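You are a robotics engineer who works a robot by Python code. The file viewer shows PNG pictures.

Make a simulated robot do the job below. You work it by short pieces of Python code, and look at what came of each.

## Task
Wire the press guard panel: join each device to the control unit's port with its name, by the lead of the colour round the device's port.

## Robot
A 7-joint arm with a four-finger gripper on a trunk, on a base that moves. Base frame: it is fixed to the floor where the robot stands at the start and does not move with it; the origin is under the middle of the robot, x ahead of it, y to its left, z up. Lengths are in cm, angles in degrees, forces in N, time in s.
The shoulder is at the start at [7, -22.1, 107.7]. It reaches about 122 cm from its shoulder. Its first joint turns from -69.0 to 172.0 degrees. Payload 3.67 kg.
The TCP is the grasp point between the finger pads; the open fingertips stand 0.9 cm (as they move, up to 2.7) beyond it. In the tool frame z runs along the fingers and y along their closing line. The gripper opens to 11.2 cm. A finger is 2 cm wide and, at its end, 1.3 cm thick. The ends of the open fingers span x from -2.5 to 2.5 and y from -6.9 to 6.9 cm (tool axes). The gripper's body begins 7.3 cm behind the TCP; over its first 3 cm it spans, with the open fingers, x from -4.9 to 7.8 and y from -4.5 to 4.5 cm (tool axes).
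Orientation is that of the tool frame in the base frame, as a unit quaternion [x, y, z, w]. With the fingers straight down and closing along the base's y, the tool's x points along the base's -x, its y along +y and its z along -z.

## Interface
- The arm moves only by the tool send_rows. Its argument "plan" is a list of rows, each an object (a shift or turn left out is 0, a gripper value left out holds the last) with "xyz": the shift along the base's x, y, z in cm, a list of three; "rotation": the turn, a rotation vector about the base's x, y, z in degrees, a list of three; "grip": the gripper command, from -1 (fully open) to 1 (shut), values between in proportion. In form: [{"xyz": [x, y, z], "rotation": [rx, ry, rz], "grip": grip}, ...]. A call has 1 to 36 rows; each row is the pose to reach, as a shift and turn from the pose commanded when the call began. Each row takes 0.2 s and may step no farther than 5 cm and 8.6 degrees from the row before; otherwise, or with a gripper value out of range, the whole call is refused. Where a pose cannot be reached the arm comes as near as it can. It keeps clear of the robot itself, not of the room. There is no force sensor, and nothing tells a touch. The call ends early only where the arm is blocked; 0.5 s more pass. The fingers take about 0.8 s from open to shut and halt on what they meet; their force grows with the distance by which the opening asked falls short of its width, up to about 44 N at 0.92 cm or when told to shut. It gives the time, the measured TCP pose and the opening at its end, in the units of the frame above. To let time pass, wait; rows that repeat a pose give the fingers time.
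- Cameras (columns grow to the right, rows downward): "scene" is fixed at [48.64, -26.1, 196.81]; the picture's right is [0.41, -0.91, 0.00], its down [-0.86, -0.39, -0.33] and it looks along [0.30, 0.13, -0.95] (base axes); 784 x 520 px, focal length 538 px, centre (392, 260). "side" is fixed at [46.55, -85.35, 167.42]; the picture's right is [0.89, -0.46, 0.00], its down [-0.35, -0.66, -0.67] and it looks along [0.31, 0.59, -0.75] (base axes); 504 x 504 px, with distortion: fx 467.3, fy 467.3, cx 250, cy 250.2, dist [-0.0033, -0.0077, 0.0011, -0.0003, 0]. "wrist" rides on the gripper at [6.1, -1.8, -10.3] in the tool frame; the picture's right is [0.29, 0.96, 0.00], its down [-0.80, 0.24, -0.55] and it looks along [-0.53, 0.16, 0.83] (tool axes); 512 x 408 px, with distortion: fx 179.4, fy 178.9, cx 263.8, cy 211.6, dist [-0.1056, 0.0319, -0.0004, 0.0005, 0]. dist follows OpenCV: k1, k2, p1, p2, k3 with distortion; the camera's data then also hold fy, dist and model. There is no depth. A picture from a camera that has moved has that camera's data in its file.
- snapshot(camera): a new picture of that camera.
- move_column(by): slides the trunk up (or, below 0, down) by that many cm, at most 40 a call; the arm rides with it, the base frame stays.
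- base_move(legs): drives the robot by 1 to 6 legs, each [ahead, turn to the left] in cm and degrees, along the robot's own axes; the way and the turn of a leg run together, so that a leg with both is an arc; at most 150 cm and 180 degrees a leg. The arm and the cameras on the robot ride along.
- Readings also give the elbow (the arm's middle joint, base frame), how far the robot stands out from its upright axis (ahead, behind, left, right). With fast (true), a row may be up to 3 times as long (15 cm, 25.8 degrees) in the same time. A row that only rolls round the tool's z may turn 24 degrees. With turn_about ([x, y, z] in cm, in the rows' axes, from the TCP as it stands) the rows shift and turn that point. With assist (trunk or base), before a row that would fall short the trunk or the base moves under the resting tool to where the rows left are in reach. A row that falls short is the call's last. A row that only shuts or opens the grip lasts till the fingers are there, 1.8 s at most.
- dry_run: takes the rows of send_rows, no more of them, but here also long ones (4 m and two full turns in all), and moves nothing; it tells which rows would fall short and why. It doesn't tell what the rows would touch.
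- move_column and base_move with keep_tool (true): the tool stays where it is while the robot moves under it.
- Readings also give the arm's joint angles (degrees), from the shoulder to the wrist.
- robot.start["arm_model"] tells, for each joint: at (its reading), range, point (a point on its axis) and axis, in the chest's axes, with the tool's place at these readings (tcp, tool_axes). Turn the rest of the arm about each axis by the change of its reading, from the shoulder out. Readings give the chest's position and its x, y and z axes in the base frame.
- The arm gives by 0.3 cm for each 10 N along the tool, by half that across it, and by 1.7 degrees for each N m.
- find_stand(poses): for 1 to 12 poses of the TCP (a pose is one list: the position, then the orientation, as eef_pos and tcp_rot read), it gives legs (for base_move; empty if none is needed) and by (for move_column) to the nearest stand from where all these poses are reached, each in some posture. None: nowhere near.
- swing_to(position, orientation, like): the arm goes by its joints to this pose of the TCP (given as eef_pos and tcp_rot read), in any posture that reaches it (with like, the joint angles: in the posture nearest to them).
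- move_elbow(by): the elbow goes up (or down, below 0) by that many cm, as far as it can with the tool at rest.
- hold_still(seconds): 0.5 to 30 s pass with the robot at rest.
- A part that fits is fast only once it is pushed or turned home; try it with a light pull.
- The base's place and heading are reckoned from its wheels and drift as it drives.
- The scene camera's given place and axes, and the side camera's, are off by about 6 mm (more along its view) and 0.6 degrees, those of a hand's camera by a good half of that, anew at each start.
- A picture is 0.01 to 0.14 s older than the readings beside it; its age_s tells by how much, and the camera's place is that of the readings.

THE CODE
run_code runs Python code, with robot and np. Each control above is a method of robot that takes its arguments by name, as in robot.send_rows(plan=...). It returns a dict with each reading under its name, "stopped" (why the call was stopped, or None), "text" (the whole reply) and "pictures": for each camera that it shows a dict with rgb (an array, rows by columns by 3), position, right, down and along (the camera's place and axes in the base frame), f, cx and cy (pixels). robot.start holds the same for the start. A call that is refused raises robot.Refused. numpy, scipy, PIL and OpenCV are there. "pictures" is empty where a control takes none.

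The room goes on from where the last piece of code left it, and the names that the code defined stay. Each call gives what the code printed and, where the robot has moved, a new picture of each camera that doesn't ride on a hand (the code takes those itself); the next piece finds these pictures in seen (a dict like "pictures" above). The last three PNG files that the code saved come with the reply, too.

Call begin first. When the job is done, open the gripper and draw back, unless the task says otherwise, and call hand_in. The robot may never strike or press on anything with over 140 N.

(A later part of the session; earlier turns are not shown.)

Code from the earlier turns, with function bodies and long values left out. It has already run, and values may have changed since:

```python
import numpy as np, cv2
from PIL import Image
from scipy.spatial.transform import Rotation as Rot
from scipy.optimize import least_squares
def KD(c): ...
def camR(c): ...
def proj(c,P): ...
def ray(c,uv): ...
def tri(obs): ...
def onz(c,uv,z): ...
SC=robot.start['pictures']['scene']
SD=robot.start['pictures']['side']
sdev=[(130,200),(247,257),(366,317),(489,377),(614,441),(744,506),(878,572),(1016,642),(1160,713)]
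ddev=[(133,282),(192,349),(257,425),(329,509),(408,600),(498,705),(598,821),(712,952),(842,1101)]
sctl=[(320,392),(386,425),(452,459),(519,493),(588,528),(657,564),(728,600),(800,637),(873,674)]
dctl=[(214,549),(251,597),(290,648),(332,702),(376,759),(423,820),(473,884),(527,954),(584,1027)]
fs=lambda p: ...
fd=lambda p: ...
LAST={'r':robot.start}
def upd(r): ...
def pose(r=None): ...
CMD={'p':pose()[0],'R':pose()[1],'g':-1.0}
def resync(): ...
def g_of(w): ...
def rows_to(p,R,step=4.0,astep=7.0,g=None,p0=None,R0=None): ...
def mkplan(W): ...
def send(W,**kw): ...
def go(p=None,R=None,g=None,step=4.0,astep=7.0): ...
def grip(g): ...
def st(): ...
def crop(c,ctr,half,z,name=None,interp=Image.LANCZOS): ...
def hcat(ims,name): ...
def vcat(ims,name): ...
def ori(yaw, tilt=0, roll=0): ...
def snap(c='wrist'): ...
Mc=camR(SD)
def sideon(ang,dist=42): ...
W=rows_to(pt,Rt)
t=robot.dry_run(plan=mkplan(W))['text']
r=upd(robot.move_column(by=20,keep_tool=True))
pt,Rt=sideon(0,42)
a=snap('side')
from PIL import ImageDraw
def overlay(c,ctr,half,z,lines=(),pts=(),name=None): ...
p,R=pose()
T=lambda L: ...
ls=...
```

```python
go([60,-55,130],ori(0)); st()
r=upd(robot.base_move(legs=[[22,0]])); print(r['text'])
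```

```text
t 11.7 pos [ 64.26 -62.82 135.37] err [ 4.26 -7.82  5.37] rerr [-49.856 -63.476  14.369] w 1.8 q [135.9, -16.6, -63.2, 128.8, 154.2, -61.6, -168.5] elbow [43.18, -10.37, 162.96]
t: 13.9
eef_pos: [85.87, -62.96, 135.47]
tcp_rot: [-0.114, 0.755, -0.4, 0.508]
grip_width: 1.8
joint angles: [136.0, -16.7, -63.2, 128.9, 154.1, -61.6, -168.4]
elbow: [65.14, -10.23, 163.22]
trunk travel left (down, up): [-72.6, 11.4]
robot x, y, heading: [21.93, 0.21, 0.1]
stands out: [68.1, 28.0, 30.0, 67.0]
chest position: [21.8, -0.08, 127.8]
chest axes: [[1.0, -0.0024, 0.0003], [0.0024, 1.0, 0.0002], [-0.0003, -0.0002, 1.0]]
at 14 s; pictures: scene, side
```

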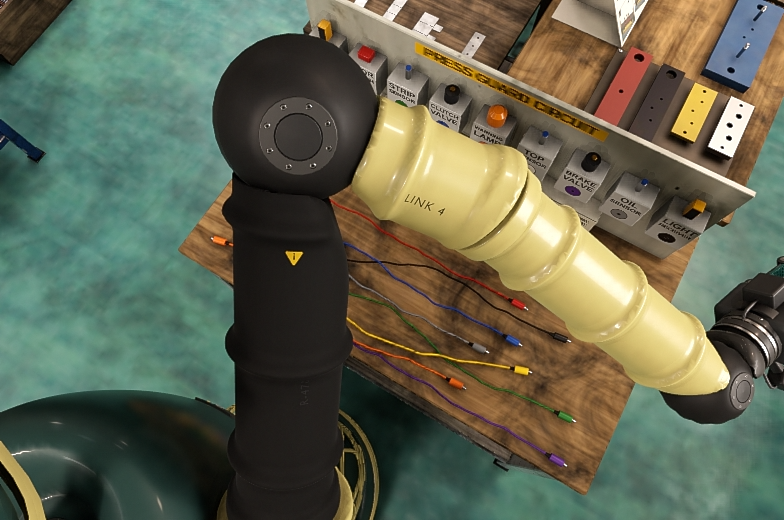

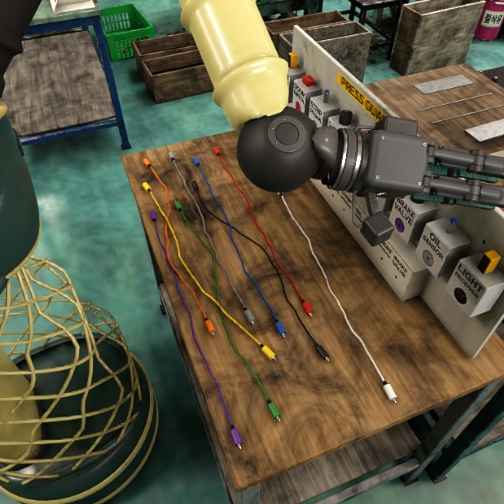

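```python
class Short(Exception): pass
def send(W,tol=1.0,**kw):
    r=None
    while W:
        n=0
        while n<min(36,len(W)) and (W[n][1]*CMD['R'].inv()).magnitude()<np.radians(150): n+=1
        ch,W=W[:n],W[n:]
        r=upd(robot.send_rows(plan=mkplan(ch),**kw))
        for _,_,g in ch:
            if g is not None: CMD['g']=g
        p,R=pose(r)
        first=r['text'].split('\n')[0]
        if r['stopped'] or np.linalg.norm(p-ch[-1][0])>tol or (R*ch[-1][1].inv()).magnitude()>np.radians(3) or not first.startswith('t:'):
            print('STOPPED',r['stopped'],r['text']); resync(); raise Short()
        CMD['p'],CMD['R']=ch[-1][0].copy(),ch[-1][1]
    return r
AM=robot.start['arm_model']
q0=np.array(AM['at']);PT=np.array(AM['point']);AX=np.array(AM['axis']);AX/=np.linalg.norm(AX,axis=1)[:,None]
RNG=np.array(AM['range']);TCP0=np.array(AM['tcp']);TA0=Rot.from_matrix(np.array(AM['tool_axes']).T)
def fk(q,chest=None):
    chest=np.array(LAST['r']['chest position']) if chest is None else chest
    R=Rot.identity();t=np.zeros(3);pts=[]
    for i in range(7):
        pts.append(R.apply(PT[i])+t)
        Ri=Rot.from_rotvec(AX[i]*np.radians(q[i]-q0[i]))
        t=R.apply(PT[i]-Ri.apply(PT[i]))+t; R=R*Ri
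    return R.apply(TCP0)+t+chest,R*TA0,np.array(pts)+chest
p,R,pts=fk(LAST['r']['joint angles']);print(p,R.as_quat(),pts[3])
def ik(p,R,qs,w=0.002):
    def f(q):
        a,b,_=fk(q); return np.r_[a-p,(b*R.inv()).as_rotvec()*30,w*(q-qs)]
    s=least_squares(f,np.clip(qs,RNG[:,0]+1,RNG[:,1]-1),bounds=(RNG[:,0],RNG[:,1]))
    return s.x,np.linalg.norm(s.fun[:6])
qn=np.array([110,30,-40,90,20,-60,-20.])
for P,yaw in [((70,-55,84),-100),((89,-63,84),-97),((72,29,84),90),((65,3,84),80),((110,21,100),-6.7),((101,-58,100),-6.7),((105,-19,87),-6.7),((80,-40,110),0)]:
    q,e=ik(np.array(P,float),ori(yaw,8),qn); print(P,yaw,q.round(0),round(e,2),fk(q)[2][3].round(0))
```

```text
[ 86.023 -62.834 135.594] [-0.116  0.755 -0.399  0.508] [ 65.224 -10.36  163.168]
(70, -55, 84) -100 [127.  23. -25. 121.  53.   1.  14.] 0.0 [ 69. -44. 153.]
(89, -63, 84) -97 [110.   7. -37.  92.  54. -31.  27.] 0.0 [ 78. -31. 143.]
(72, 29, 84) 90 [117. -23.  40. 103. -64. -22.   9.] 0.0 [ 72.   0. 147.]
(65, 3, 84) 80 [127. -21.  21. 132.  -3.  13. -48.] 0.0 [ 69.  -2. 154.]
(110, 21, 100) -6.7 [118. -23.  19.  62. -15. -48.  44.] 0.0 [ 72.  -1. 147.]
(101, -58, 100) -6.7 [128.  17. -22.  86.  19. -34. -34.] 0.0 [ 70. -38. 156.]
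(105, -19, 87) -6.7 [118. -11.  -8.  91.  30. -23. -13.] 0.0 [ 76. -12. 149.]
(80, -40, 110) 0 [155.   7. -19. 127.  13. -20. -32.] 0.0 [ 54. -30. 173.]
at 14 s; pictures: none, as the robot has not moved
```

```python
P=np.array([80,-45,128.]);R=ori(-6.7,8)
q,e=ik(P,R,np.array([140,35,-50,100,40,-60,-40.]));print(q,e,fk(q)[2][3])
r=upd(robot.swing_to(position=list(P),orientation=list(R.as_quat()),like=[float(v) for v in q]));print(r['text'])
r=upd(robot.move_column(by=-14));print(r['text'])
resync()
```

```text
[160.895  -9.706 -36.509 118.465  30.693 -47.888 -45.453] 0.0004297169331894938 [ 48.463 -15.548 175.628]
t: 18.8
eef_pos: [80.16, -45.0, 127.98]
tcp_rot: [0.057, 0.996, -0.004, 0.071]
grip_width: 1.8
joint angles: [161.9, -8.5, -35.2, 118.5, 28.6, -46.9, -43.7]
elbow: [47.87, -16.65, 176.0]
trunk travel left (down, up): [-72.6, 11.4]
robot x, y, heading: [21.91, 0.21, 0.1]
stands out: [62.1, 28.0, 30.0, 51.5]
chest position: [21.85, -0.09, 127.79]
chest axes: [[1.0, -0.0024, -0.0002], [0.0024, 1.0, 0.0003], [0.0002, -0.0003, 1.0]]
t: 21.0
eef_pos: [79.98, -45.02, 114.09]
tcp_rot: [0.057, 0.996, -0.004, 0.071]
grip_width: 1.8
joint angles: [161.9, -8.5, -35.2, 118.5, 28.7, -46.9, -43.9]
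elbow: [47.8, -16.43, 162.26]
trunk travel left (down, up): [-58.6, 25.4]
robot x, y, heading: [21.91, 0.21, 0.1]
stands out: [62.1, 28.0, 30.0, 51.6]
chest position: [21.75, 0.07, 113.73]
chest axes: [[1.0, -0.0024, -0.0001], [0.0024, 1.0, 0.0003], [0.0001, -0.0003, 1.0]]
at 21 s; pictures: scene, side
```

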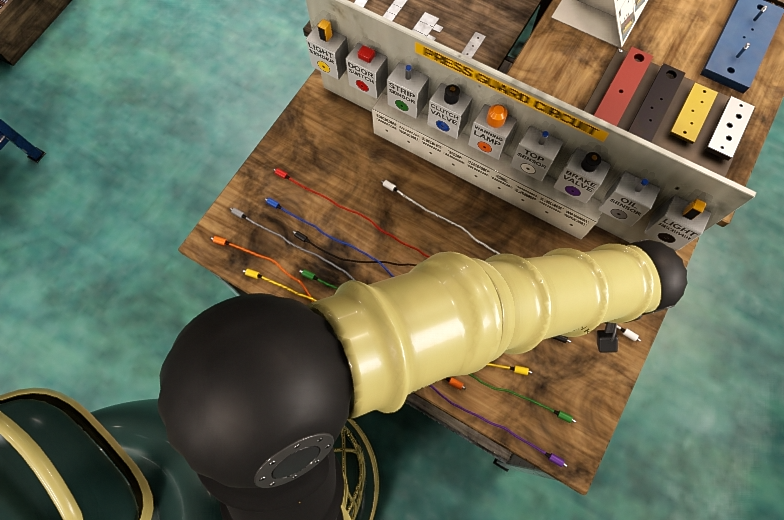

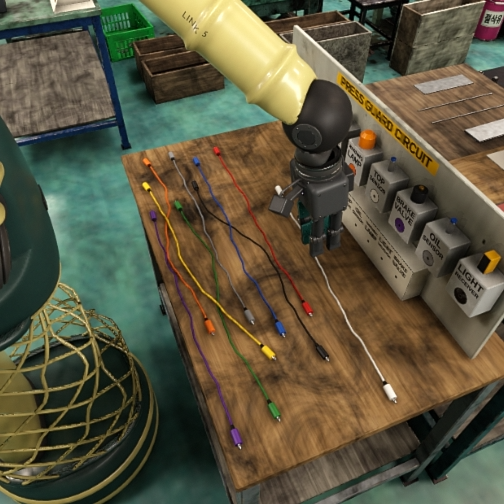

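```python
PY=-6.7; O=np.array([109.1,-19.4,0.])
def pf(d,s,z):
    a=np.radians(PY); return O+d*np.array([np.cos(a),np.sin(a),0])+s*np.array([-np.sin(a),np.cos(a),0])+np.array([0,0,z])
VIEWS=[]
go(pf(-14,-18,104),ori(PY,45),g=-1); st()
go(pf(-9,-18,94),ori(PY,45)); st()
w=snap();VIEWS.append(w)
crop(w,(256,204),(256,204),3,'w.png')
```

```text
t 22.7 pos [ 93.17 -35.5  104.04] err [0.074 0.144 0.04 ] rerr [-0.17   0.362 -0.332] w 11.14 q [159.4, 21.6, -2.6, 127.8, 35.1, 19.8, -49.7] elbow [48.91, -41.6, 157.64]
t 24.4 pos [ 98.5  -36.4   93.82] err [ 0.439 -0.173 -0.18 ] rerr [ 0.029  0.138 -0.239] w 11.14 q [144.7, 28.7, 3.5, 121.0, 28.2, 27.3, -48.9] elbow [58.09, -47.23, 148.82]
at 24 s; pictures: scene, side, w.png
```

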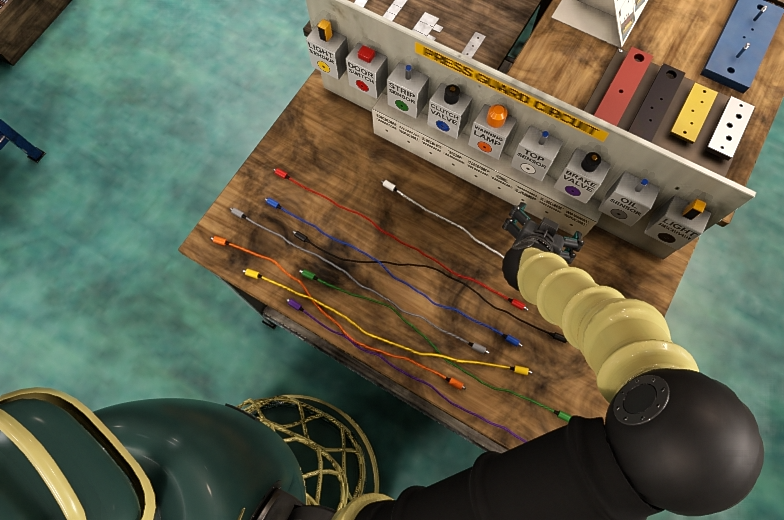

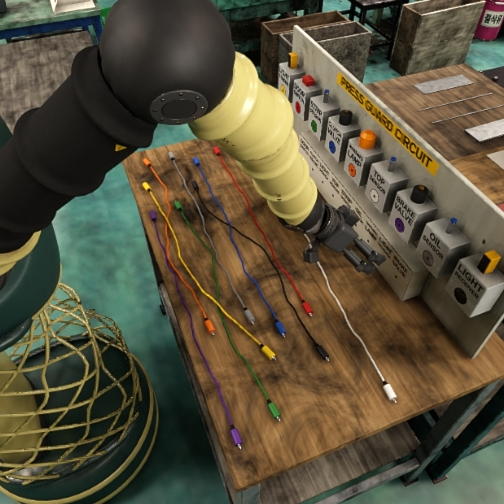

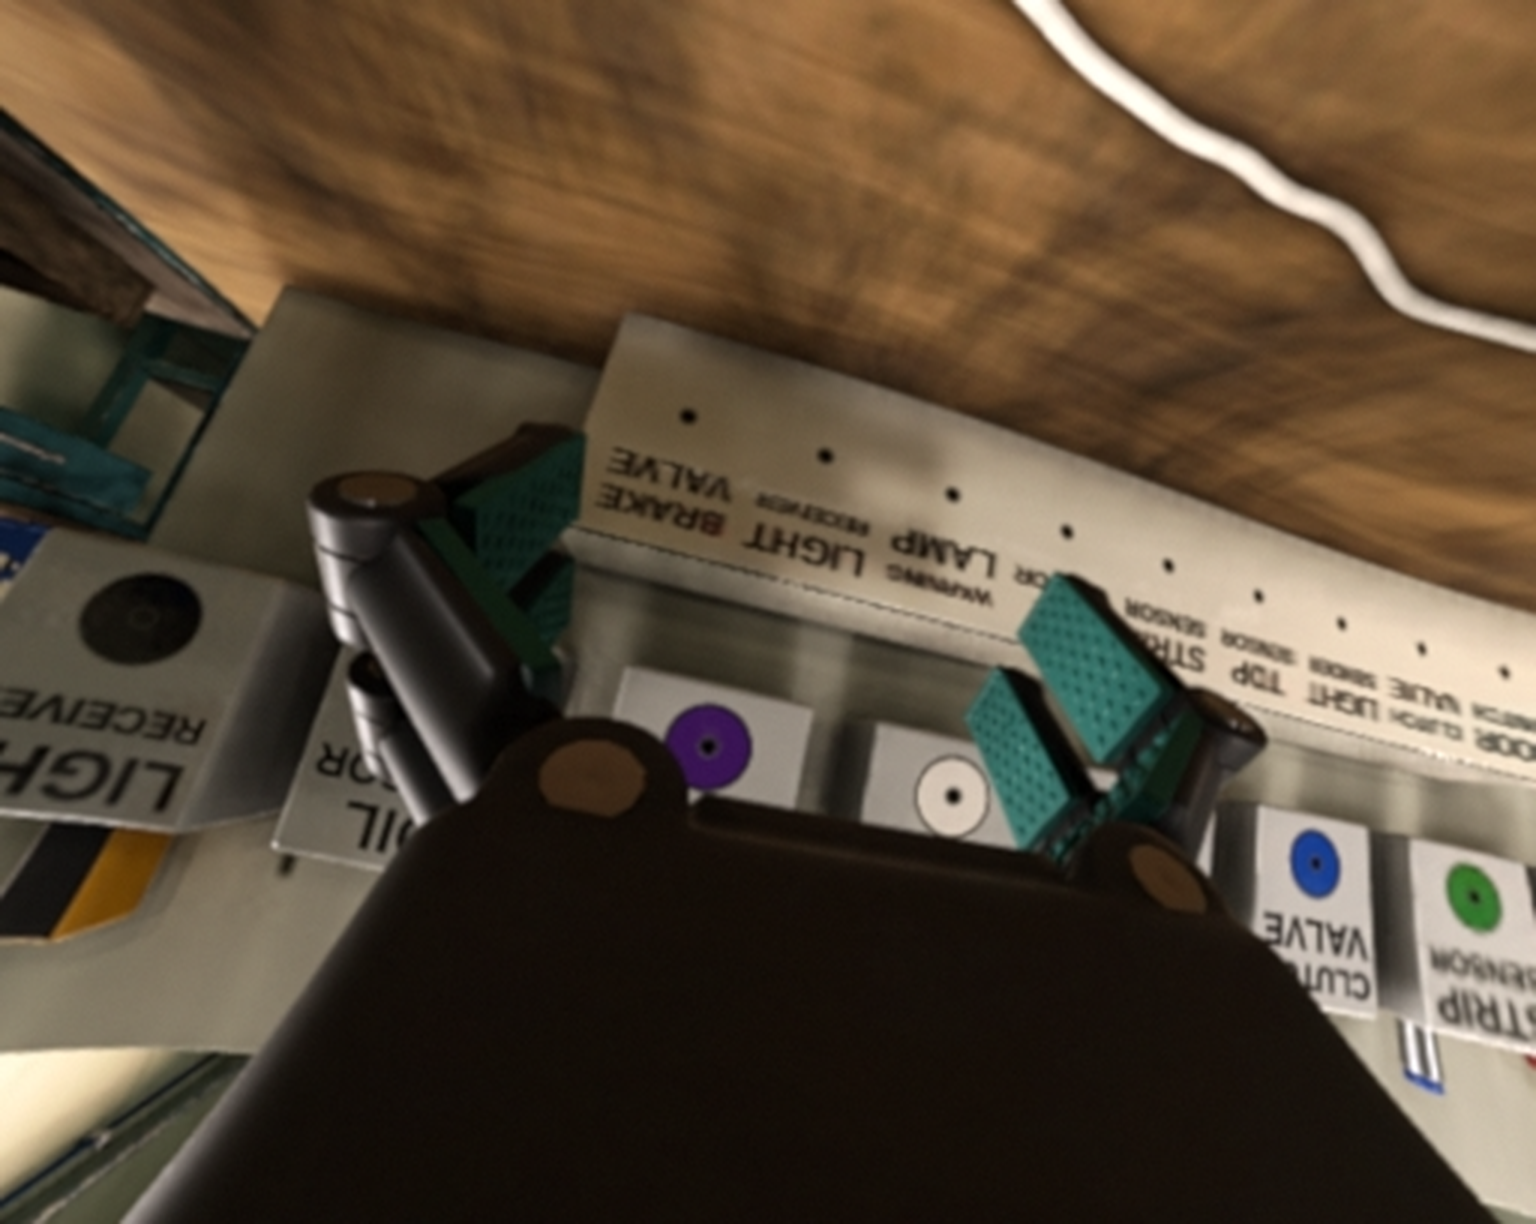

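```python
def settle(t=0.5):
    upd(robot.hold_still(seconds=t))
VIEWS=[]
def view(p,R):
    go(p,R); settle(1.0); w=snap(); VIEWS.append(w); st()
view(pf(-9,-18,94),ori(PY,45))
view(pf(-10,-32,100),ori(PY,40))
view(pf(-10,-24,102),ori(PY-25,35))
view(pf(-10,-6,102),ori(PY+20,35))
view(pf(-9,0,92),ori(PY,20))
view(pf(-10,10,103),ori(PY,40))
view(pf(-9,18,93),ori(PY,35))
view(pf(-10,32,102),ori(PY,35))
view(pf(-10,22,104),ori(PY+25,25))
view(pf(-10,8,96),ori(PY-30,25))
def rect(c,s0,s1,z0,z1,k=20,d=0):
    S,Z=np.meshgrid(np.arange(s0,s1,-1/k),np.arange(z1,z0,-1/k))
    P=pf(d,S.reshape(-1,1),0)+np.c_[np.zeros((S.size,2)),Z.ravel()]
    uv=proj(c,P).astype(np.float32)
    return Image.fromarray(cv2.remap(c['rgb'],uv[:,0].reshape(S.shape),uv[:,1].reshape(S.shape),cv2.INTER_CUBIC))
vcat([rect(VIEWS[i],46,-46,78,107,15) for i in (0,5,7)],'a.png')
```

```text
t 26.5 pos [ 98.28 -36.23  94.04] err [ 0.219 -0.003  0.04 ] rerr [ 0.135  0.132 -0.195] w 11.14 q [144.9, 28.7, 3.4, 121.3, 28.2, 27.4, -48.8] elbow [58.03, -47.11, 149.04]
t 28.8 pos [ 95.31 -50.07  99.84] err [-0.125 -0.055 -0.16 ] rerr [ 0.151  0.035 -0.08 ] w 11.14 q [156.1, 28.3, -13.8, 116.8, 27.3, 6.8, -53.3] elbow [50.47, -47.36, 153.71]
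t 31.1 pos [ 96.34 -42.09 101.88] err [-0.028 -0.021 -0.12 ] rerr [0.146 0.123 0.092] w 11.14 q [148.9, -4.6, -19.4, 116.9, 53.2, -2.4, -31.6] elbow [58.51, -19.0, 156.44]
t 33.9 pos [ 98.51 -24.14 101.82] err [ 0.042  0.052 -0.18 ] rerr [ 0.032  0.323 -0.149] w 11.14 q [152.1, 11.1, 1.9, 117.8, 30.2, -1.3, -50.0] elbow [55.81, -32.05, 157.02]
t 37.1 pos [100.17 -18.39  91.88] err [ 0.009 -0.04  -0.12 ] rerr [ 0.14   0.029 -0.029] w 11.14 q [140.9, -9.2, -1.8, 109.2, 19.3, -12.5, -5.7] elbow [63.84, -13.84, 151.48]
t 42.4 pos [100.43  -8.19 102.94] err [ 0.095  0.112 -0.06 ] rerr [ 0.089  0.146 -0.229] w 11.14 q [147.1, 4.5, 22.5, 115.2, -101.8, -27.6, 111.3] elbow [59.87, -24.96, 155.65]
t 44.6 pos [102.3   -0.41  92.81] err [ 0.038  0.063 -0.19 ] rerr [ 0.067  0.014 -0.372] w 11.14 q [135.9, -2.2, 25.7, 107.2, -98.1, -29.0, 112.6] elbow [67.43, -18.51, 148.49]
t 47.1 pos [102.88  13.75 101.95] err [-0.022  0.202 -0.05 ] rerr [ 0.067  0.014 -0.372] w 11.14 q [137.6, -7.0, 37.7, 96.2, -77.0, -40.1, 95.9] elbow [65.62, -13.57, 149.52]
t 50.1 pos [101.69   3.87 103.85] err [-0.045  0.254 -0.15 ] rerr [ 0.064  0.205 -0.12 ] w 11.14 q [133.8, 14.4, 44.0, 101.8, -70.8, -40.6, 53.9] elbow [67.01, -32.65, 147.17]
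t 53.8 pos [100.02 -10.26  95.97] err [-0.082  0.028 -0.03 ] rerr [ 0.17  -0.022 -0.174] w 11.14 q [138.1, 5.5, 25.5, 105.8, -70.2, -42.3, 107.1] elbow [65.74, -25.37, 150.73]
at 54 s; pictures: scene, side, a.png
```

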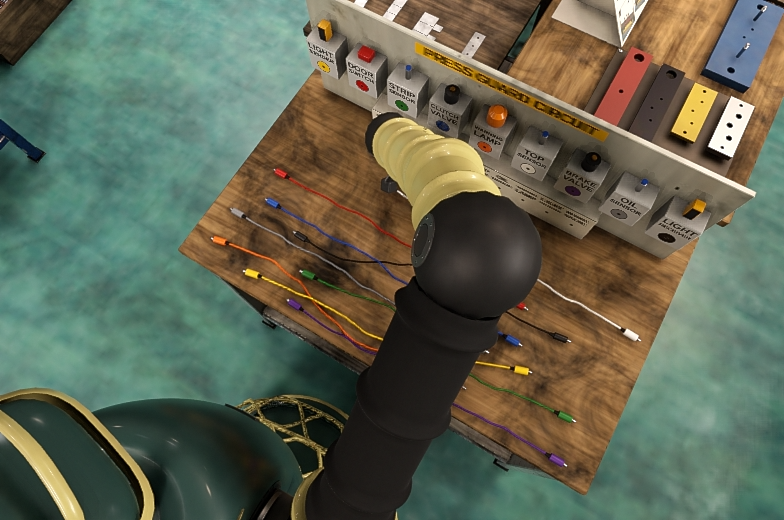

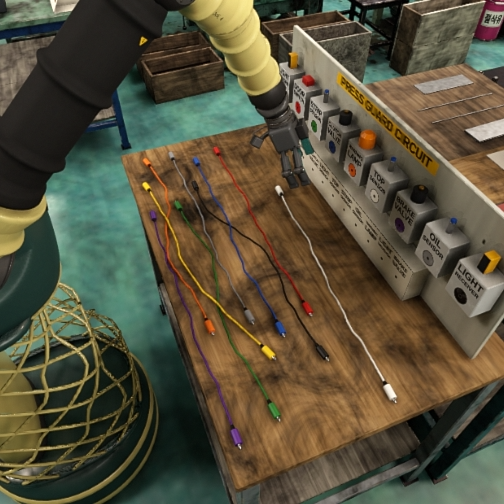

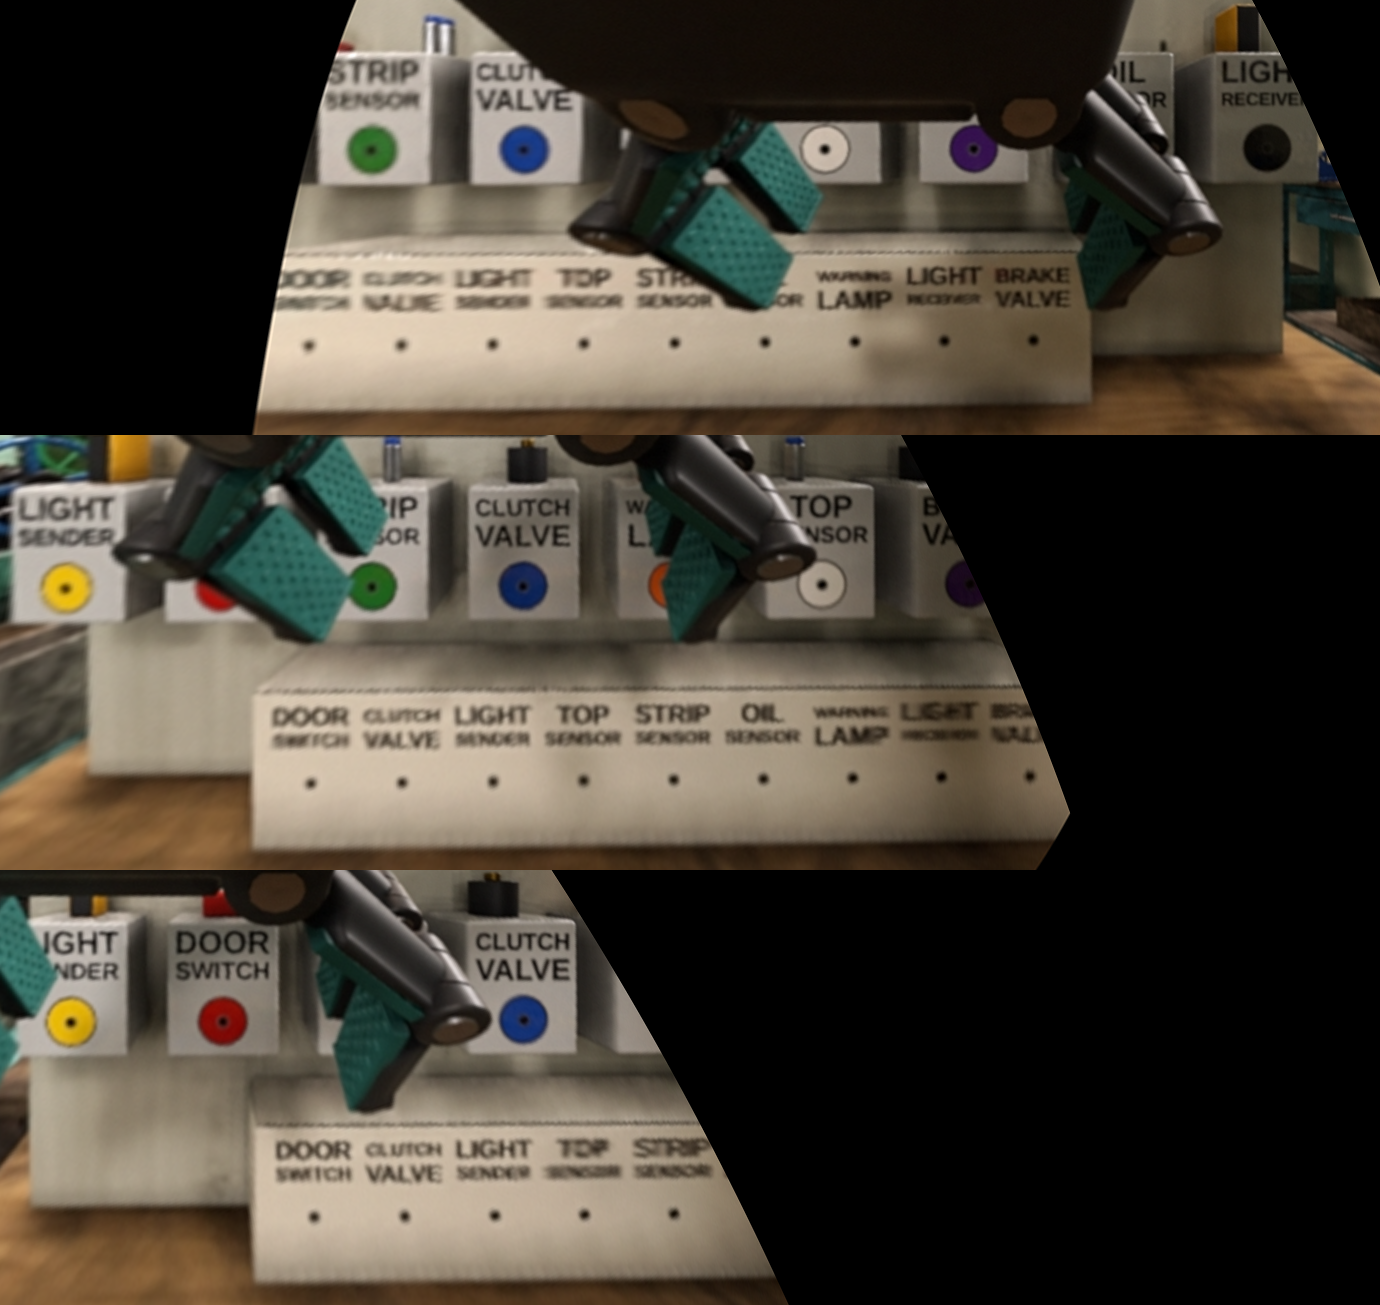

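```python
from scipy import ndimage as ndi
DEV=['yellow','red','green','blue','orange','white','purple','gray','black']
CTL=['red','blue','yellow','white','green','gray','orange','black','purple']
def gray(c): return c['rgb'].astype(np.float32).max(2)
def patch(c,P,ex,ey,half,k,img=None):
    g=np.arange(-half,half+1e-6,1/k);A,B=np.meshgrid(g,g)
    Q=P+A.reshape(-1,1)*ex+B.reshape(-1,1)*ey
    uv=proj(c,Q).astype(np.float32)
    img=gray(c) if img is None else img
    return cv2.remap(img,uv[:,0].reshape(A.shape),uv[:,1].reshape(A.shape),cv2.INTER_CUBIC),A,B
def findhole(c,P,ex,ez,search=1.3):
    X=(P-c['position'])@camR(c).T
    if X[2]<3 or np.hypot(X[0],X[1])/X[2]>1.7: return None
    uv=proj(c,P)[0]
    if not(12<uv[0]<c['rgb'].shape[1]-12 and 12<uv[1]<c['rgb'].shape[0]-12): return None
    k=20;I,A,B=patch(c,P,ex,ez,search+1.0,k)
    L=np.log(np.maximum(I,0)+15)
    resp=ndi.gaussian_laplace(L,0.25*k)*(0.25*k)**2
    resp[np.hypot(A,B)>search]=-1
    i=np.unravel_index(resp.argmax(),resp.shape);a,b=A[i],B[i]
    r=np.hypot(A-a,B-b);ring=I[(r>0.7)&(r<0.95)]
    bg=np.median(ring)
    if bg<45 or ring.std()/bg>0.09 or I[i]>0.6*bg: return None
    for it in range(4):
        r=np.hypot(A-a,B-b);wt=np.clip(bg*0.75-I,0,None)*(r<0.6)
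        a,b=(wt*A).sum()/wt.sum(),(wt*B).sum()/wt.sum()
    return proj(c,P+a*ex+b*ez)[0],(a,b)
es=pf(0,1,0)-O;ez=np.array([0,0,1.])
OBS=[]
for vi,c in enumerate(VIEWS):
    s=''
    for j in range(18):
        P=pf(0,24-6*j,84.1) if j<9 else pf(0,40-10*(j-9),97.0)
        h=findhole(c,P+es*1.0,es,ez)
        if h: OBS.append((vi,j,h[0])); s+=' %d(%.1f,%.1f)'%(j,*h[1])
    print(vi,s)
```

```text
0  0(0.4,-0.1) 1(0.3,-0.1) 2(0.2,-0.0) 3(0.1,0.0) 4(0.0,0.1) 5(0.0,0.1) 6(0.0,0.1) 7(0.1,0.2) 8(0.1,0.2) 11(0.3,-0.0) 12(0.1,0.0) 14(0.0,0.1) 15(0.1,0.1)
1  2(0.7,-0.4) 3(0.5,-0.3) 4(0.4,-0.2) 5(0.2,-0.2) 6(0.2,-0.1) 7(0.1,-0.1) 8(0.1,-0.0) 12(0.5,-0.2) 13(0.3,-0.1) 16(0.1,0.0)
2  4(-0.0,-0.1) 5(-0.1,-0.0) 6(-0.1,0.0) 7(-0.1,0.1) 8(-0.0,0.1) 14(-0.1,0.0) 15(-0.1,0.0) 16(0.1,0.0)
3  2(0.6,-0.5) 3(0.4,-0.4) 4(0.3,-0.3) 5(0.2,-0.3) 6(0.2,-0.2) 7(0.2,-0.1) 8(0.2,-0.1) 12(0.5,-0.2) 13(0.3,-0.2) 14(0.2,-0.1)
4  3(0.4,-0.5) 4(0.2,-0.4) 5(0.2,-0.4) 8(0.2,-0.2) 10(1.2,-0.3)
5  0(0.3,-0.3) 1(0.2,-0.3) 2(0.2,-0.2) 3(0.1,-0.1) 4(0.1,-0.1) 5(0.1,-0.0) 6(0.2,0.1) 7(0.3,0.1) 9(0.7,-0.2) 11(0.2,-0.1) 12(0.2,-0.1) 14(0.2,0.0)
6  0(0.1,-0.2) 1(0.1,-0.2) 2(0.0,-0.1) 4(0.1,-0.0) 5(0.1,0.0) 6(0.2,0.1) 13(0.2,-0.0)
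7  0(0.1,-0.2) 1(0.0,-0.2) 2(0.0,-0.1) 3(0.1,-0.1) 4(0.1,0.0) 9(0.3,-0.1) 10(0.2,-0.1) 12(0.1,0.0)
8  0(0.3,-0.9) 1(0.1,-0.8) 2(0.0,-0.7) 3(-0.1,-0.6) 4(-0.2,-0.5) 9(0.9,-0.7) 10(0.5,-0.6) 11(0.2,-0.5) 12(0.1,-0.4)
9  0(-0.0,-0.2) 1(-0.1,-0.2) 2(-0.1,-0.2) 3(-0.1,-0.1) 4(-0.0,-0.1) 5(-0.0,-0.1) 11(-0.1,-0.1) 16(0.6,-0.1)
at 54 s; pictures: none, as the robot has not moved
```

```python
mp=np.mean([c['tR'].inv().apply(c['position']-c['tp']) for c in VIEWS],0)
mR=Rot.concatenate([c['tR'].inv()*Rot.from_matrix(camR(c).T) for c in VIEWS]).mean()
print(mp,np.std([c['tR'].inv().apply(c['position']-c['tp']) for c in VIEWS],0),mR.as_matrix().T)
def adj(c,x):
    # move camera by x[:3] (cm, camera axes) and turn by x[3:6] (deg, camera axes)
    M=camR(c);d=dict(c);d['position']=c['position']+np.array(x[:3])@M
    M2=(M.T@Rot.from_rotvec(np.radians(x[3:6])).as_matrix()).T
    d['right'],d['down'],d['along']=M2;return d
def ports(y):
    a=np.radians(y[3]);n=np.array([np.cos(a),np.sin(a),0]);s=np.array([-np.sin(a),np.cos(a),0])
    L=[y[:3]+s*(4-j)*y[4] for j in range(9)]+[y[:3]+s*((4-j)*y[5]+y[8])+n*y[7]+[0,0,y[6]] for j in range(9)]
    return np.array(L)
y0=np.array([109.2,-18.4,84.1,-6.7,6,10,13,0,0])
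OBS=[o for o in OBS if not(o[0]==4 and o[1]==10)]
def res(x,per=True,fint=False):
    Pp=ports(x[6:15]);out=[]
    for vi,c in enumerate(VIEWS):
        d=adj(c,x[:6])
        if fint: d['f']=c['f']*(1+x[15]);d['fy']=c['fy']*(1+x[15]);d['cx']=c['cx']+x[16];d['cy']=c['cy']+x[17]
        if per: d=adj(d,x[18+6*vi:24+6*vi])
        js=[o for o in OBS if o[0]==vi]
        out.append((proj(d,Pp[[o[1] for o in js]])-np.array([o[2] for o in js])).ravel()/0.15)
    out.append(x[15:18]/[0.02,3,3])
    out.append((x[18:].reshape(-1,6)/[.1,.1,.1,.15,.15,.15]).ravel())
    return np.concatenate(out)
for per,fint in[(False,False),(True,False),(True,True)]:
    s=least_squares(res,np.r_[np.zeros(6),y0,np.zeros(3+6*len(VIEWS))],args=(per,fint),loss='soft_l1')
    print(per,fint,'rms px',np.sqrt(np.mean(s.fun[:2*len(OBS)]**2))*0.15,'he',s.x[:6],'panel',s.x[6:15],s.x[15:18])
    if per and not fint: S1=s; print(s.x[18:].reshape(-1,6))
```

```text
[  6.257  -1.879 -10.245] [0.102 0.043 0.073] [[ 0.289  0.957  0.001]
 [-0.797  0.241 -0.555]
 [-0.531  0.159  0.832]]
False False rms px 0.2921476807664985 he [-0.326  0.338 -0.736 -0.366 -0.274  0.065] panel [108.77  -18.686  84.833  -6.429   5.99    9.987  12.904  -0.046   0.017] [0. 0. 0.]
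True False rms px 0.03549414824690007 he [-0.322  0.23  -0.694 -0.349 -0.183  0.086] panel [108.786 -18.637  84.669  -6.38    6.     10.     12.918  -0.035   0.011] [ 0. -0.  0.]
[[ 0.036 -0.061 -0.003  0.039 -0.029  0.028]
 [-0.009  0.01   0.043  0.021 -0.032  0.018]
 [-0.025 -0.009 -0.035 -0.05  -0.037 -0.035]
 [ 0.036 -0.012 -0.012  0.005 -0.001 -0.072]
 [-0.08   0.048  0.02  -0.053 -0.046  0.025]
 [-0.021  0.006  0.039  0.03  -0.021 -0.012]
 [ 0.003 -0.003 -0.013 -0.047  0.097  0.092]
 [-0.031 -0.054  0.045  0.04   0.038 -0.019]
 [ 0.074  0.054 -0.043 -0.054  0.033  0.005]
 [ 0.014  0.015 -0.038  0.069  0.01  -0.024]]
True True rms px 0.03469496039112621 he [-0.342  0.198 -0.666 -0.308 -0.174  0.086] panel [108.783 -18.653  84.656  -6.379   6.001  10.001  12.911  -0.026   0.012] [-0.001 -0.026 -0.235]
at 54 s; pictures: none, as the robot has not moved
```

```python
HE=S1.x[:6].copy(); yP=S1.x[6:15].copy()
PORT=ports(yP); PY=yP[3]; O=np.array([yP[0],yP[1],0.]); es=pf(0,1,0)-O; en=pf(1,0,0)-O
def topf(P):
    P=np.array(P,float)-O; return np.stack([P@en,P@es,P[...,2]],-1)
def wsnap():
    c=snap(); d=adj(c,HE); d['raw']=c; d['cp'],d['cR']=CMD['p'].copy(),CMD['R']; return d
def fitcam(c,uv,P,sig=0.4):
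    f=lambda x:np.r_[((proj(adj(c,x),P)-uv)/sig).ravel(),x/[.6,.6,1.,.6,.6,.6]]
    s=least_squares(f,np.zeros(6),loss='soft_l1');print('fit',s.x,np.sqrt(np.mean(s.fun[:-6]**2))*sig);return s.x
XS=fitcam(SC,np.array([fs(a) for a in sctl+sdev]),PORT); XD=fitcam(SD,np.array([fd(a) for a in dctl+ddev]),PORT)
SC2=adj(SC,XS);SD2=adj(SD,XD)
for a,b in [((631,335),(391,393)),((389,186),(279,190)),((565,417),(274,410)),((557,460),(236,438)),((522,371),(268,352)),((281,174),(217,151)),((218,240),(148,163)),((584,493),(233,489)),((179,249),(122,156))]:
    P,e=tri([(SC2,np.array(a,float)),(SD2,np.array(b,float))]);print(P,topf(P),e)
go(pf(-16,10,98),ori(PY,8),g=g_of(3.5))
go(pf(-12,14,92),ori(PY+85,8)); settle(1); st()
w=wsnap(); PV=[w]
crop(w,(256,204),(256,204),3,'w.png')
```

```text
fit [-0.99   0.85   0.284 -0.146 -0.249  0.115] 0.15495547370413773
fit [-0.924  0.56  -0.831  0.33   0.352  0.198] 0.14068385248310974
[ 88.883 -63.024  80.736] [-14.848 -46.324  80.736] [0.49, 0.53]
[99.954 -0.658 81.079] [-10.776  16.887  81.079] [0.38, 0.32]
[ 66.772 -55.311  81.006] [-37.679 -41.115  81.006] [0.58, 0.63]
[ 58.133 -56.523  80.692] [-46.13  -43.279  80.692] [0.09, 0.1]
[ 71.87  -44.053  81.24 ] [-33.864 -29.36   81.24 ] [0.31, 0.32]
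[92.42  24.36  80.878] [-21.043  40.912  80.878] [0.44, 0.34]
[71.828 30.194 79.682] [-42.155  44.422  79.682] [0.76, 0.58]
[ 54.231 -63.705  79.441] [-49.21  -50.851  79.441] [1.65, 1.88]
[66.064 37.314 79.684] [-48.675  50.857  79.684] [0.11, 0.08]
t 59.3 pos [98.54 -3.4  91.96] err [ 0.124 -0.01  -0.04 ] rerr [-0.154  0.178 -0.25 ] w 3.45 q [116.0, 26.4, 54.3, 98.4, -65.3, -57.9, -20.2] elbow [72.59, -42.65, 133.03]
at 59 s; pictures: scene, side, w.png
```

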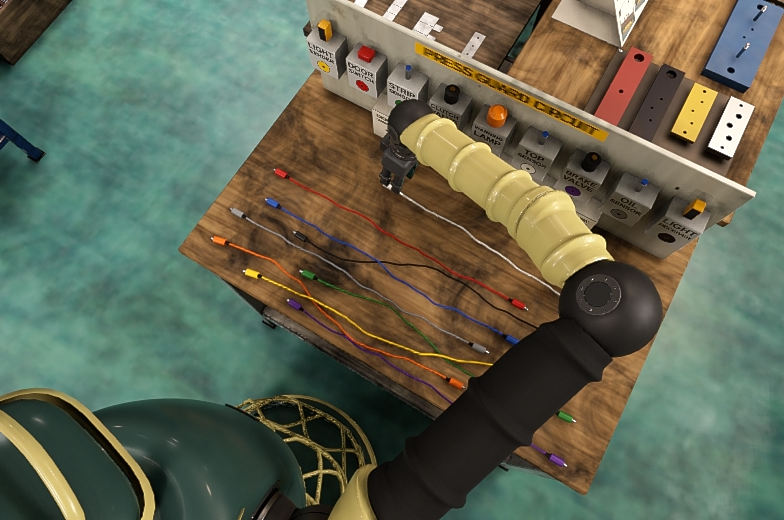

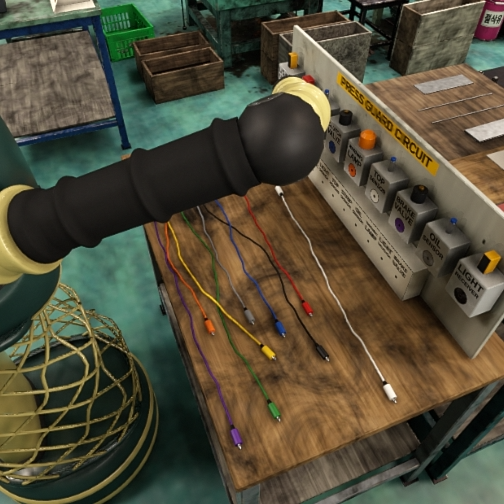

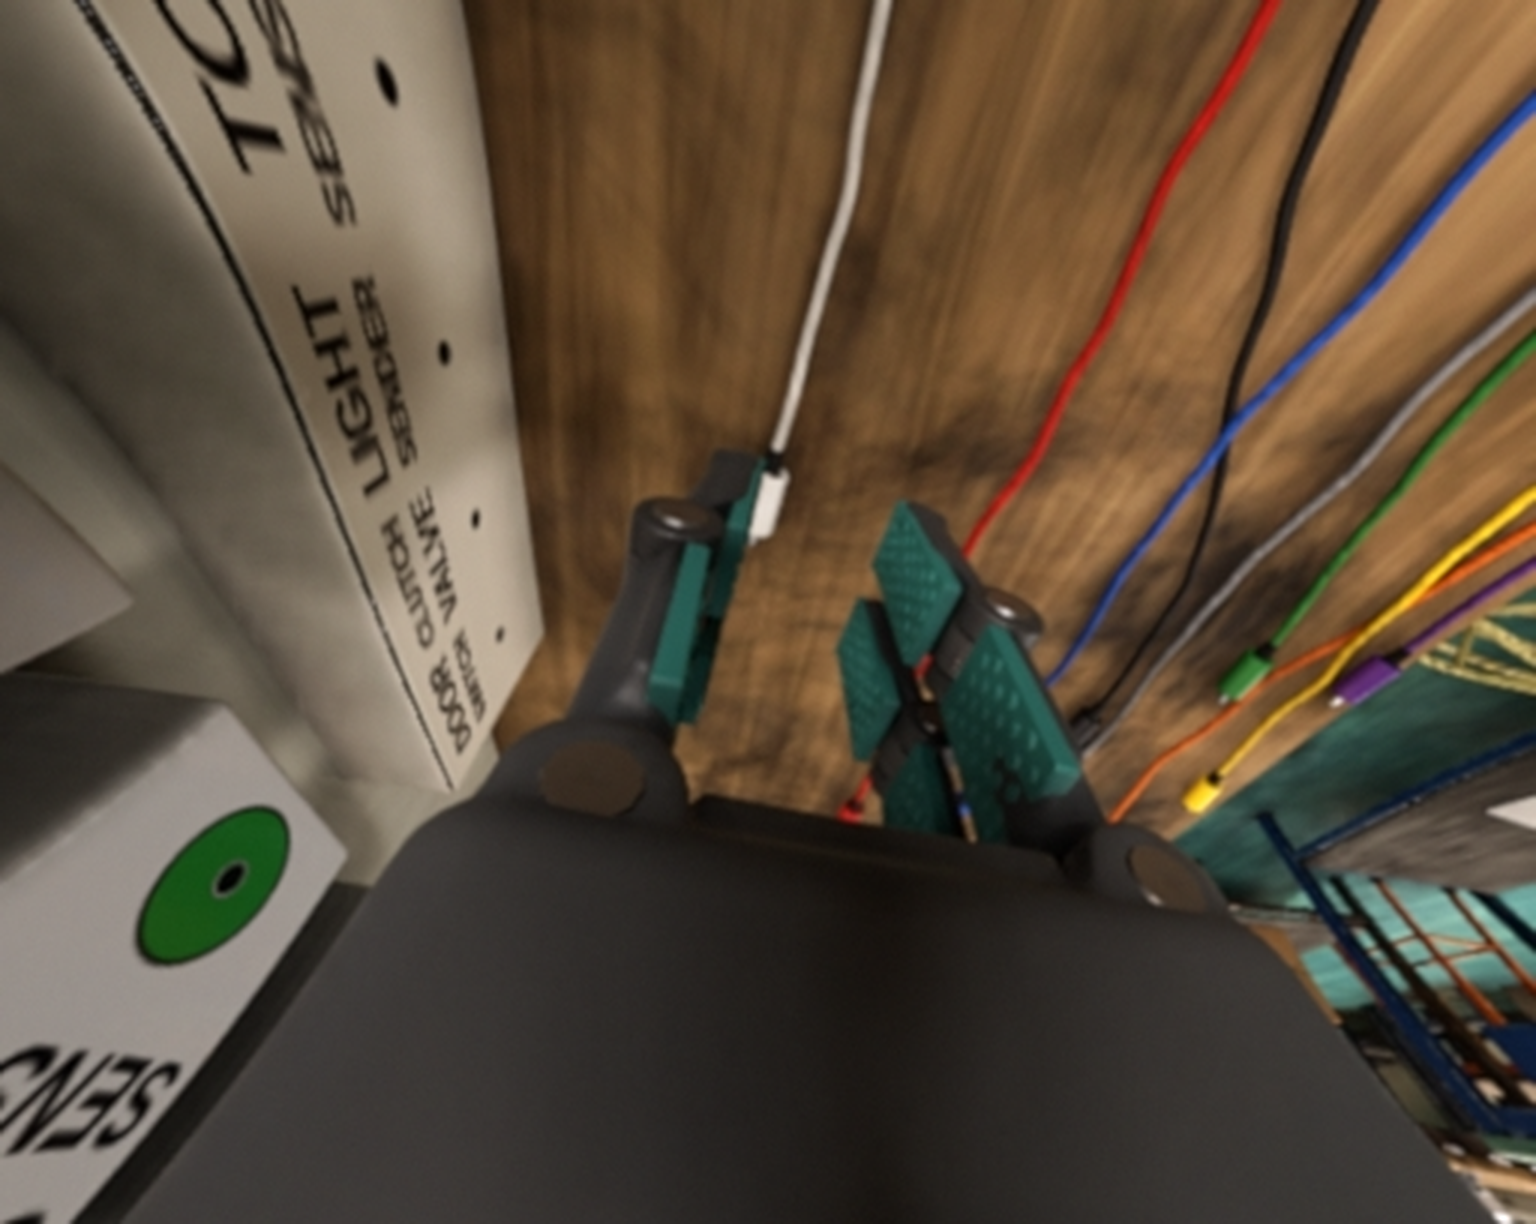

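```python
PW=np.array([99.95,-0.66,81.0])
def pview(p,R):
    go(p,R); settle(1.0); w=wsnap(); PV.append(w); st(); return w
pview(pf(-11.5,24,86.5),ori(PY+85,20))
pview(pf(-7,20,87),ori(PY+35,25))
pview(pf(-6.5,16,87),ori(PY,25))
pview(pf(-7,12,87),ori(PY-45,25))
pview(pf(-11.5,9,87),ori(PY-90,20))
hcat([crop(c,proj(c,PW)[0],40,6) for c in PV[1:4]],'a.png')
hcat([crop(c,proj(c,PW)[0],40,6) for c in PV[4:]],'b.png')
```

```text
t 61.3 pos [100.01   6.62  86.43] err [-0.014  0.128 -0.07 ] rerr [ 0.146  0.026 -0.073] w 3.45 q [108.1, 21.7, 57.5, 94.8, -67.0, -44.8, -18.1] elbow [76.28, -38.59, 127.1]
t 64.2 pos [104.2    2.06  86.83] err [ 0.148  0.043 -0.17 ] rerr [ 0.014  0.203 -0.011] w 3.45 q [120.0, 14.9, 40.1, 99.3, -84.6, -30.2, 50.4] elbow [74.1, -33.38, 136.51]
t 66.7 pos [104.01  -2.25  86.87] err [-0.094 -0.236 -0.13 ] rerr [ 0.016 -0.096 -0.072] w 3.45 q [124.7, 8.2, 33.2, 100.6, -88.8, -36.8, 92.5] elbow [72.7, -27.53, 140.59]
t 69.5 pos [103.22  -5.8   86.8 ] err [ 0.057  0.134 -0.2  ] rerr [ 0.277  0.002 -0.139] w 3.45 q [124.4, 3.3, 31.0, 95.2, -73.7, -52.0, 123.4] elbow [73.49, -23.17, 140.57]
t 72.3 pos [98.52 -8.45 86.82] err [ 0.163 -0.035 -0.18 ] rerr [ 0.186  0.075 -0.138] w 3.45 q [124.6, 4.6, 29.7, 93.5, -54.3, -60.2, 151.5] elbow [73.35, -24.63, 140.66]
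at 72 s; pictures: scene, side, a.png, b.png
```

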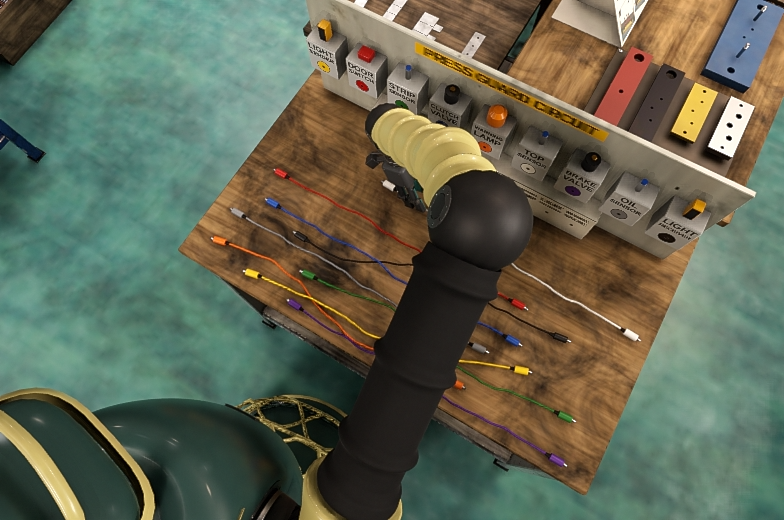

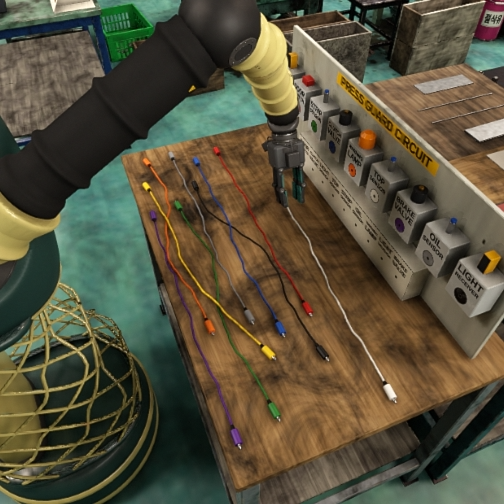

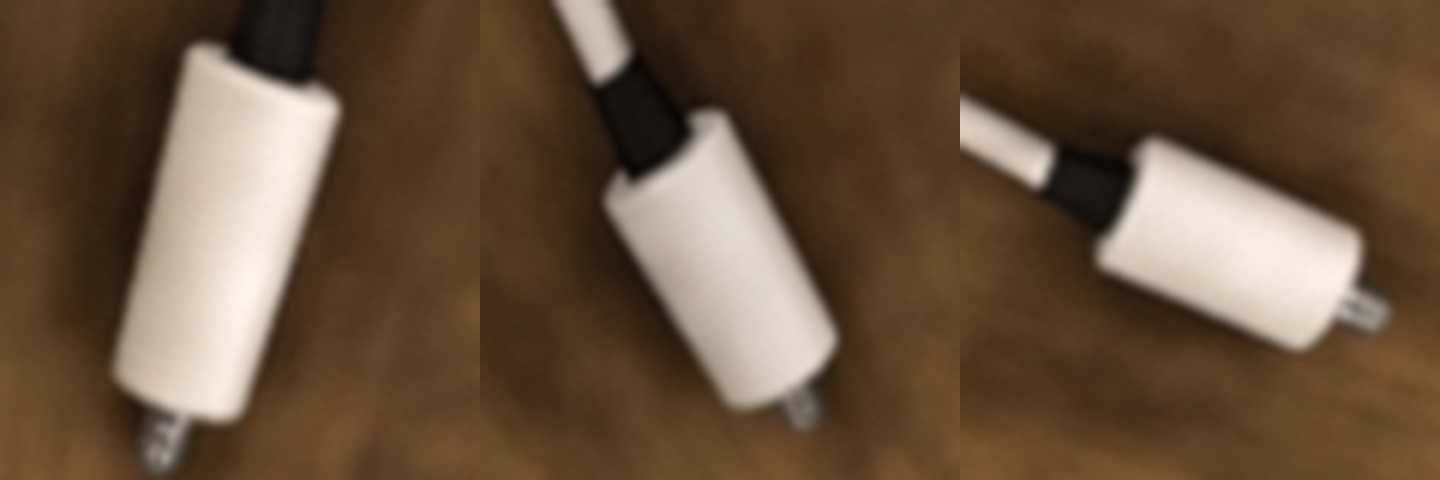

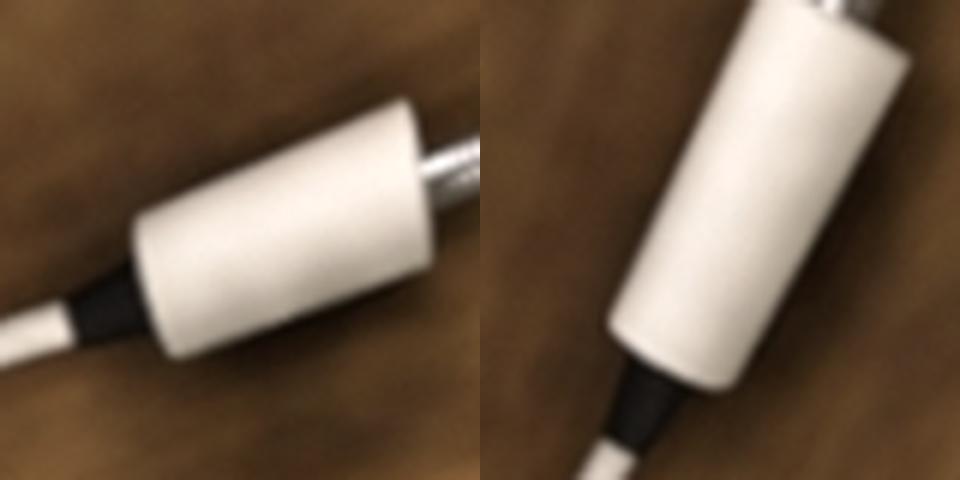

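```python
def holes_in(c,search=0.8,js=range(18)):
    out=[]
    for j in js:
        h=findhole(c,PORT[j],es,ez,search)
        if h and np.hypot(*h[1])<search*0.9: out.append((j,h[0],h[1]))
    return out
nv=len(VIEWS)
for k,c in enumerate(PV):
    hs=holes_in(c); print(k,[(j,np.round(o,2).tolist()) for j,_,o in hs])
    if len(hs)>=2:
        VIEWS.append(c['raw']); OBS+=[(len(VIEWS)-1,j,uv) for j,uv,_ in hs]
s=least_squares(res,np.r_[HE,yP,np.zeros(3+6*len(VIEWS))],args=(True,False),loss='soft_l1')
print('rms px',np.sqrt(np.mean(s.fun[:2*len(OBS)]**2))*0.15,'he',s.x[:6],'panel',s.x[6:15]);print(s.x[18:].reshape(-1,6)); S2=s
print('cam in cmd frame',np.array([c['cR'].inv().apply(c['raw']['position']-c['cp']) for c in PV]))
print('cam in meas frame',np.array([c['tR'].inv().apply(c['raw']['position']-c['tp']) for c in PV]))
```

```text
0 [(0, [-0.23, 0.3]), (1, [-0.13, 0.28]), (2, [-0.04, 0.25]), (3, [0.04, 0.24]), (11, [-0.17, 0.1])]
1 [(0, [-0.18, 0.08]), (1, [-0.11, 0.07])]
2 [(0, [0.02, 0.07]), (2, [0.08, 0.07])]
3 [(3, [0.05, -0.07]), (4, [-0.0, -0.07]), (5, [-0.05, -0.06])]
4 [(0, [0.17, 0.08]), (1, [0.16, 0.08]), (3, [0.13, 0.06]), (6, [-0.07, 0.03]), (7, [-0.07, 0.04])]
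5 [(2, [0.15, -0.08]), (3, [0.12, -0.08])]
rms px 0.035327968960986916 he [-0.284  0.31  -0.639 -0.322 -0.131  0.071] panel [108.859 -18.554  84.69   -6.355   6.004  10.007  12.927  -0.027   0.011]
[[ 0.041 -0.072  0.006  0.042 -0.048  0.043]
 [-0.016  0.008  0.052  0.023 -0.053  0.031]
 [ 0.002 -0.011 -0.056 -0.05  -0.049 -0.036]
 [ 0.016 -0.009  0.002 -0.002 -0.02  -0.053]
 [-0.063  0.054 -0.002 -0.052 -0.063  0.031]
 [ 0.001  0.009  0.037  0.033 -0.038  0.003]
 [ 0.033 -0.002 -0.026 -0.038  0.084  0.106]
 [ 0.006 -0.046  0.03   0.047  0.026 -0.007]
 [ 0.064  0.075 -0.038 -0.061  0.017  0.022]
 [ 0.066 -0.002 -0.099  0.065 -0.013 -0.03 ]
 [ 0.02  -0.011 -0.025  0.025  0.044 -0.01 ]
 [-0.024  0.07   0.04   0.004  0.042 -0.048]
 [-0.015 -0.057 -0.054  0.016 -0.027  0.038]
 [-0.111  0.019  0.058 -0.034  0.026  0.002]
 [-0.07  -0.055  0.079  0.02   0.053 -0.089]
 [ 0.018  0.033 -0.012 -0.042  0.024  0.002]]
cam in cmd frame [[  6.221  -1.884 -10.104]
 [  6.236  -1.669 -10.134]
 [  6.084  -1.851 -10.13 ]
 [  6.423  -1.854 -10.222]
 [  6.284  -1.737 -10.201]
 [  6.211  -1.888 -10.018]]
cam in meas frame [[  6.255  -1.771 -10.129]
 [  6.3    -1.713 -10.258]
 [  6.178  -1.807 -10.333]
 [  6.288  -1.619 -10.322]
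 [  6.17   -1.869 -10.333]
 [  6.193  -2.089 -10.169]]
at 72 s; pictures: none, as the robot has not moved
```

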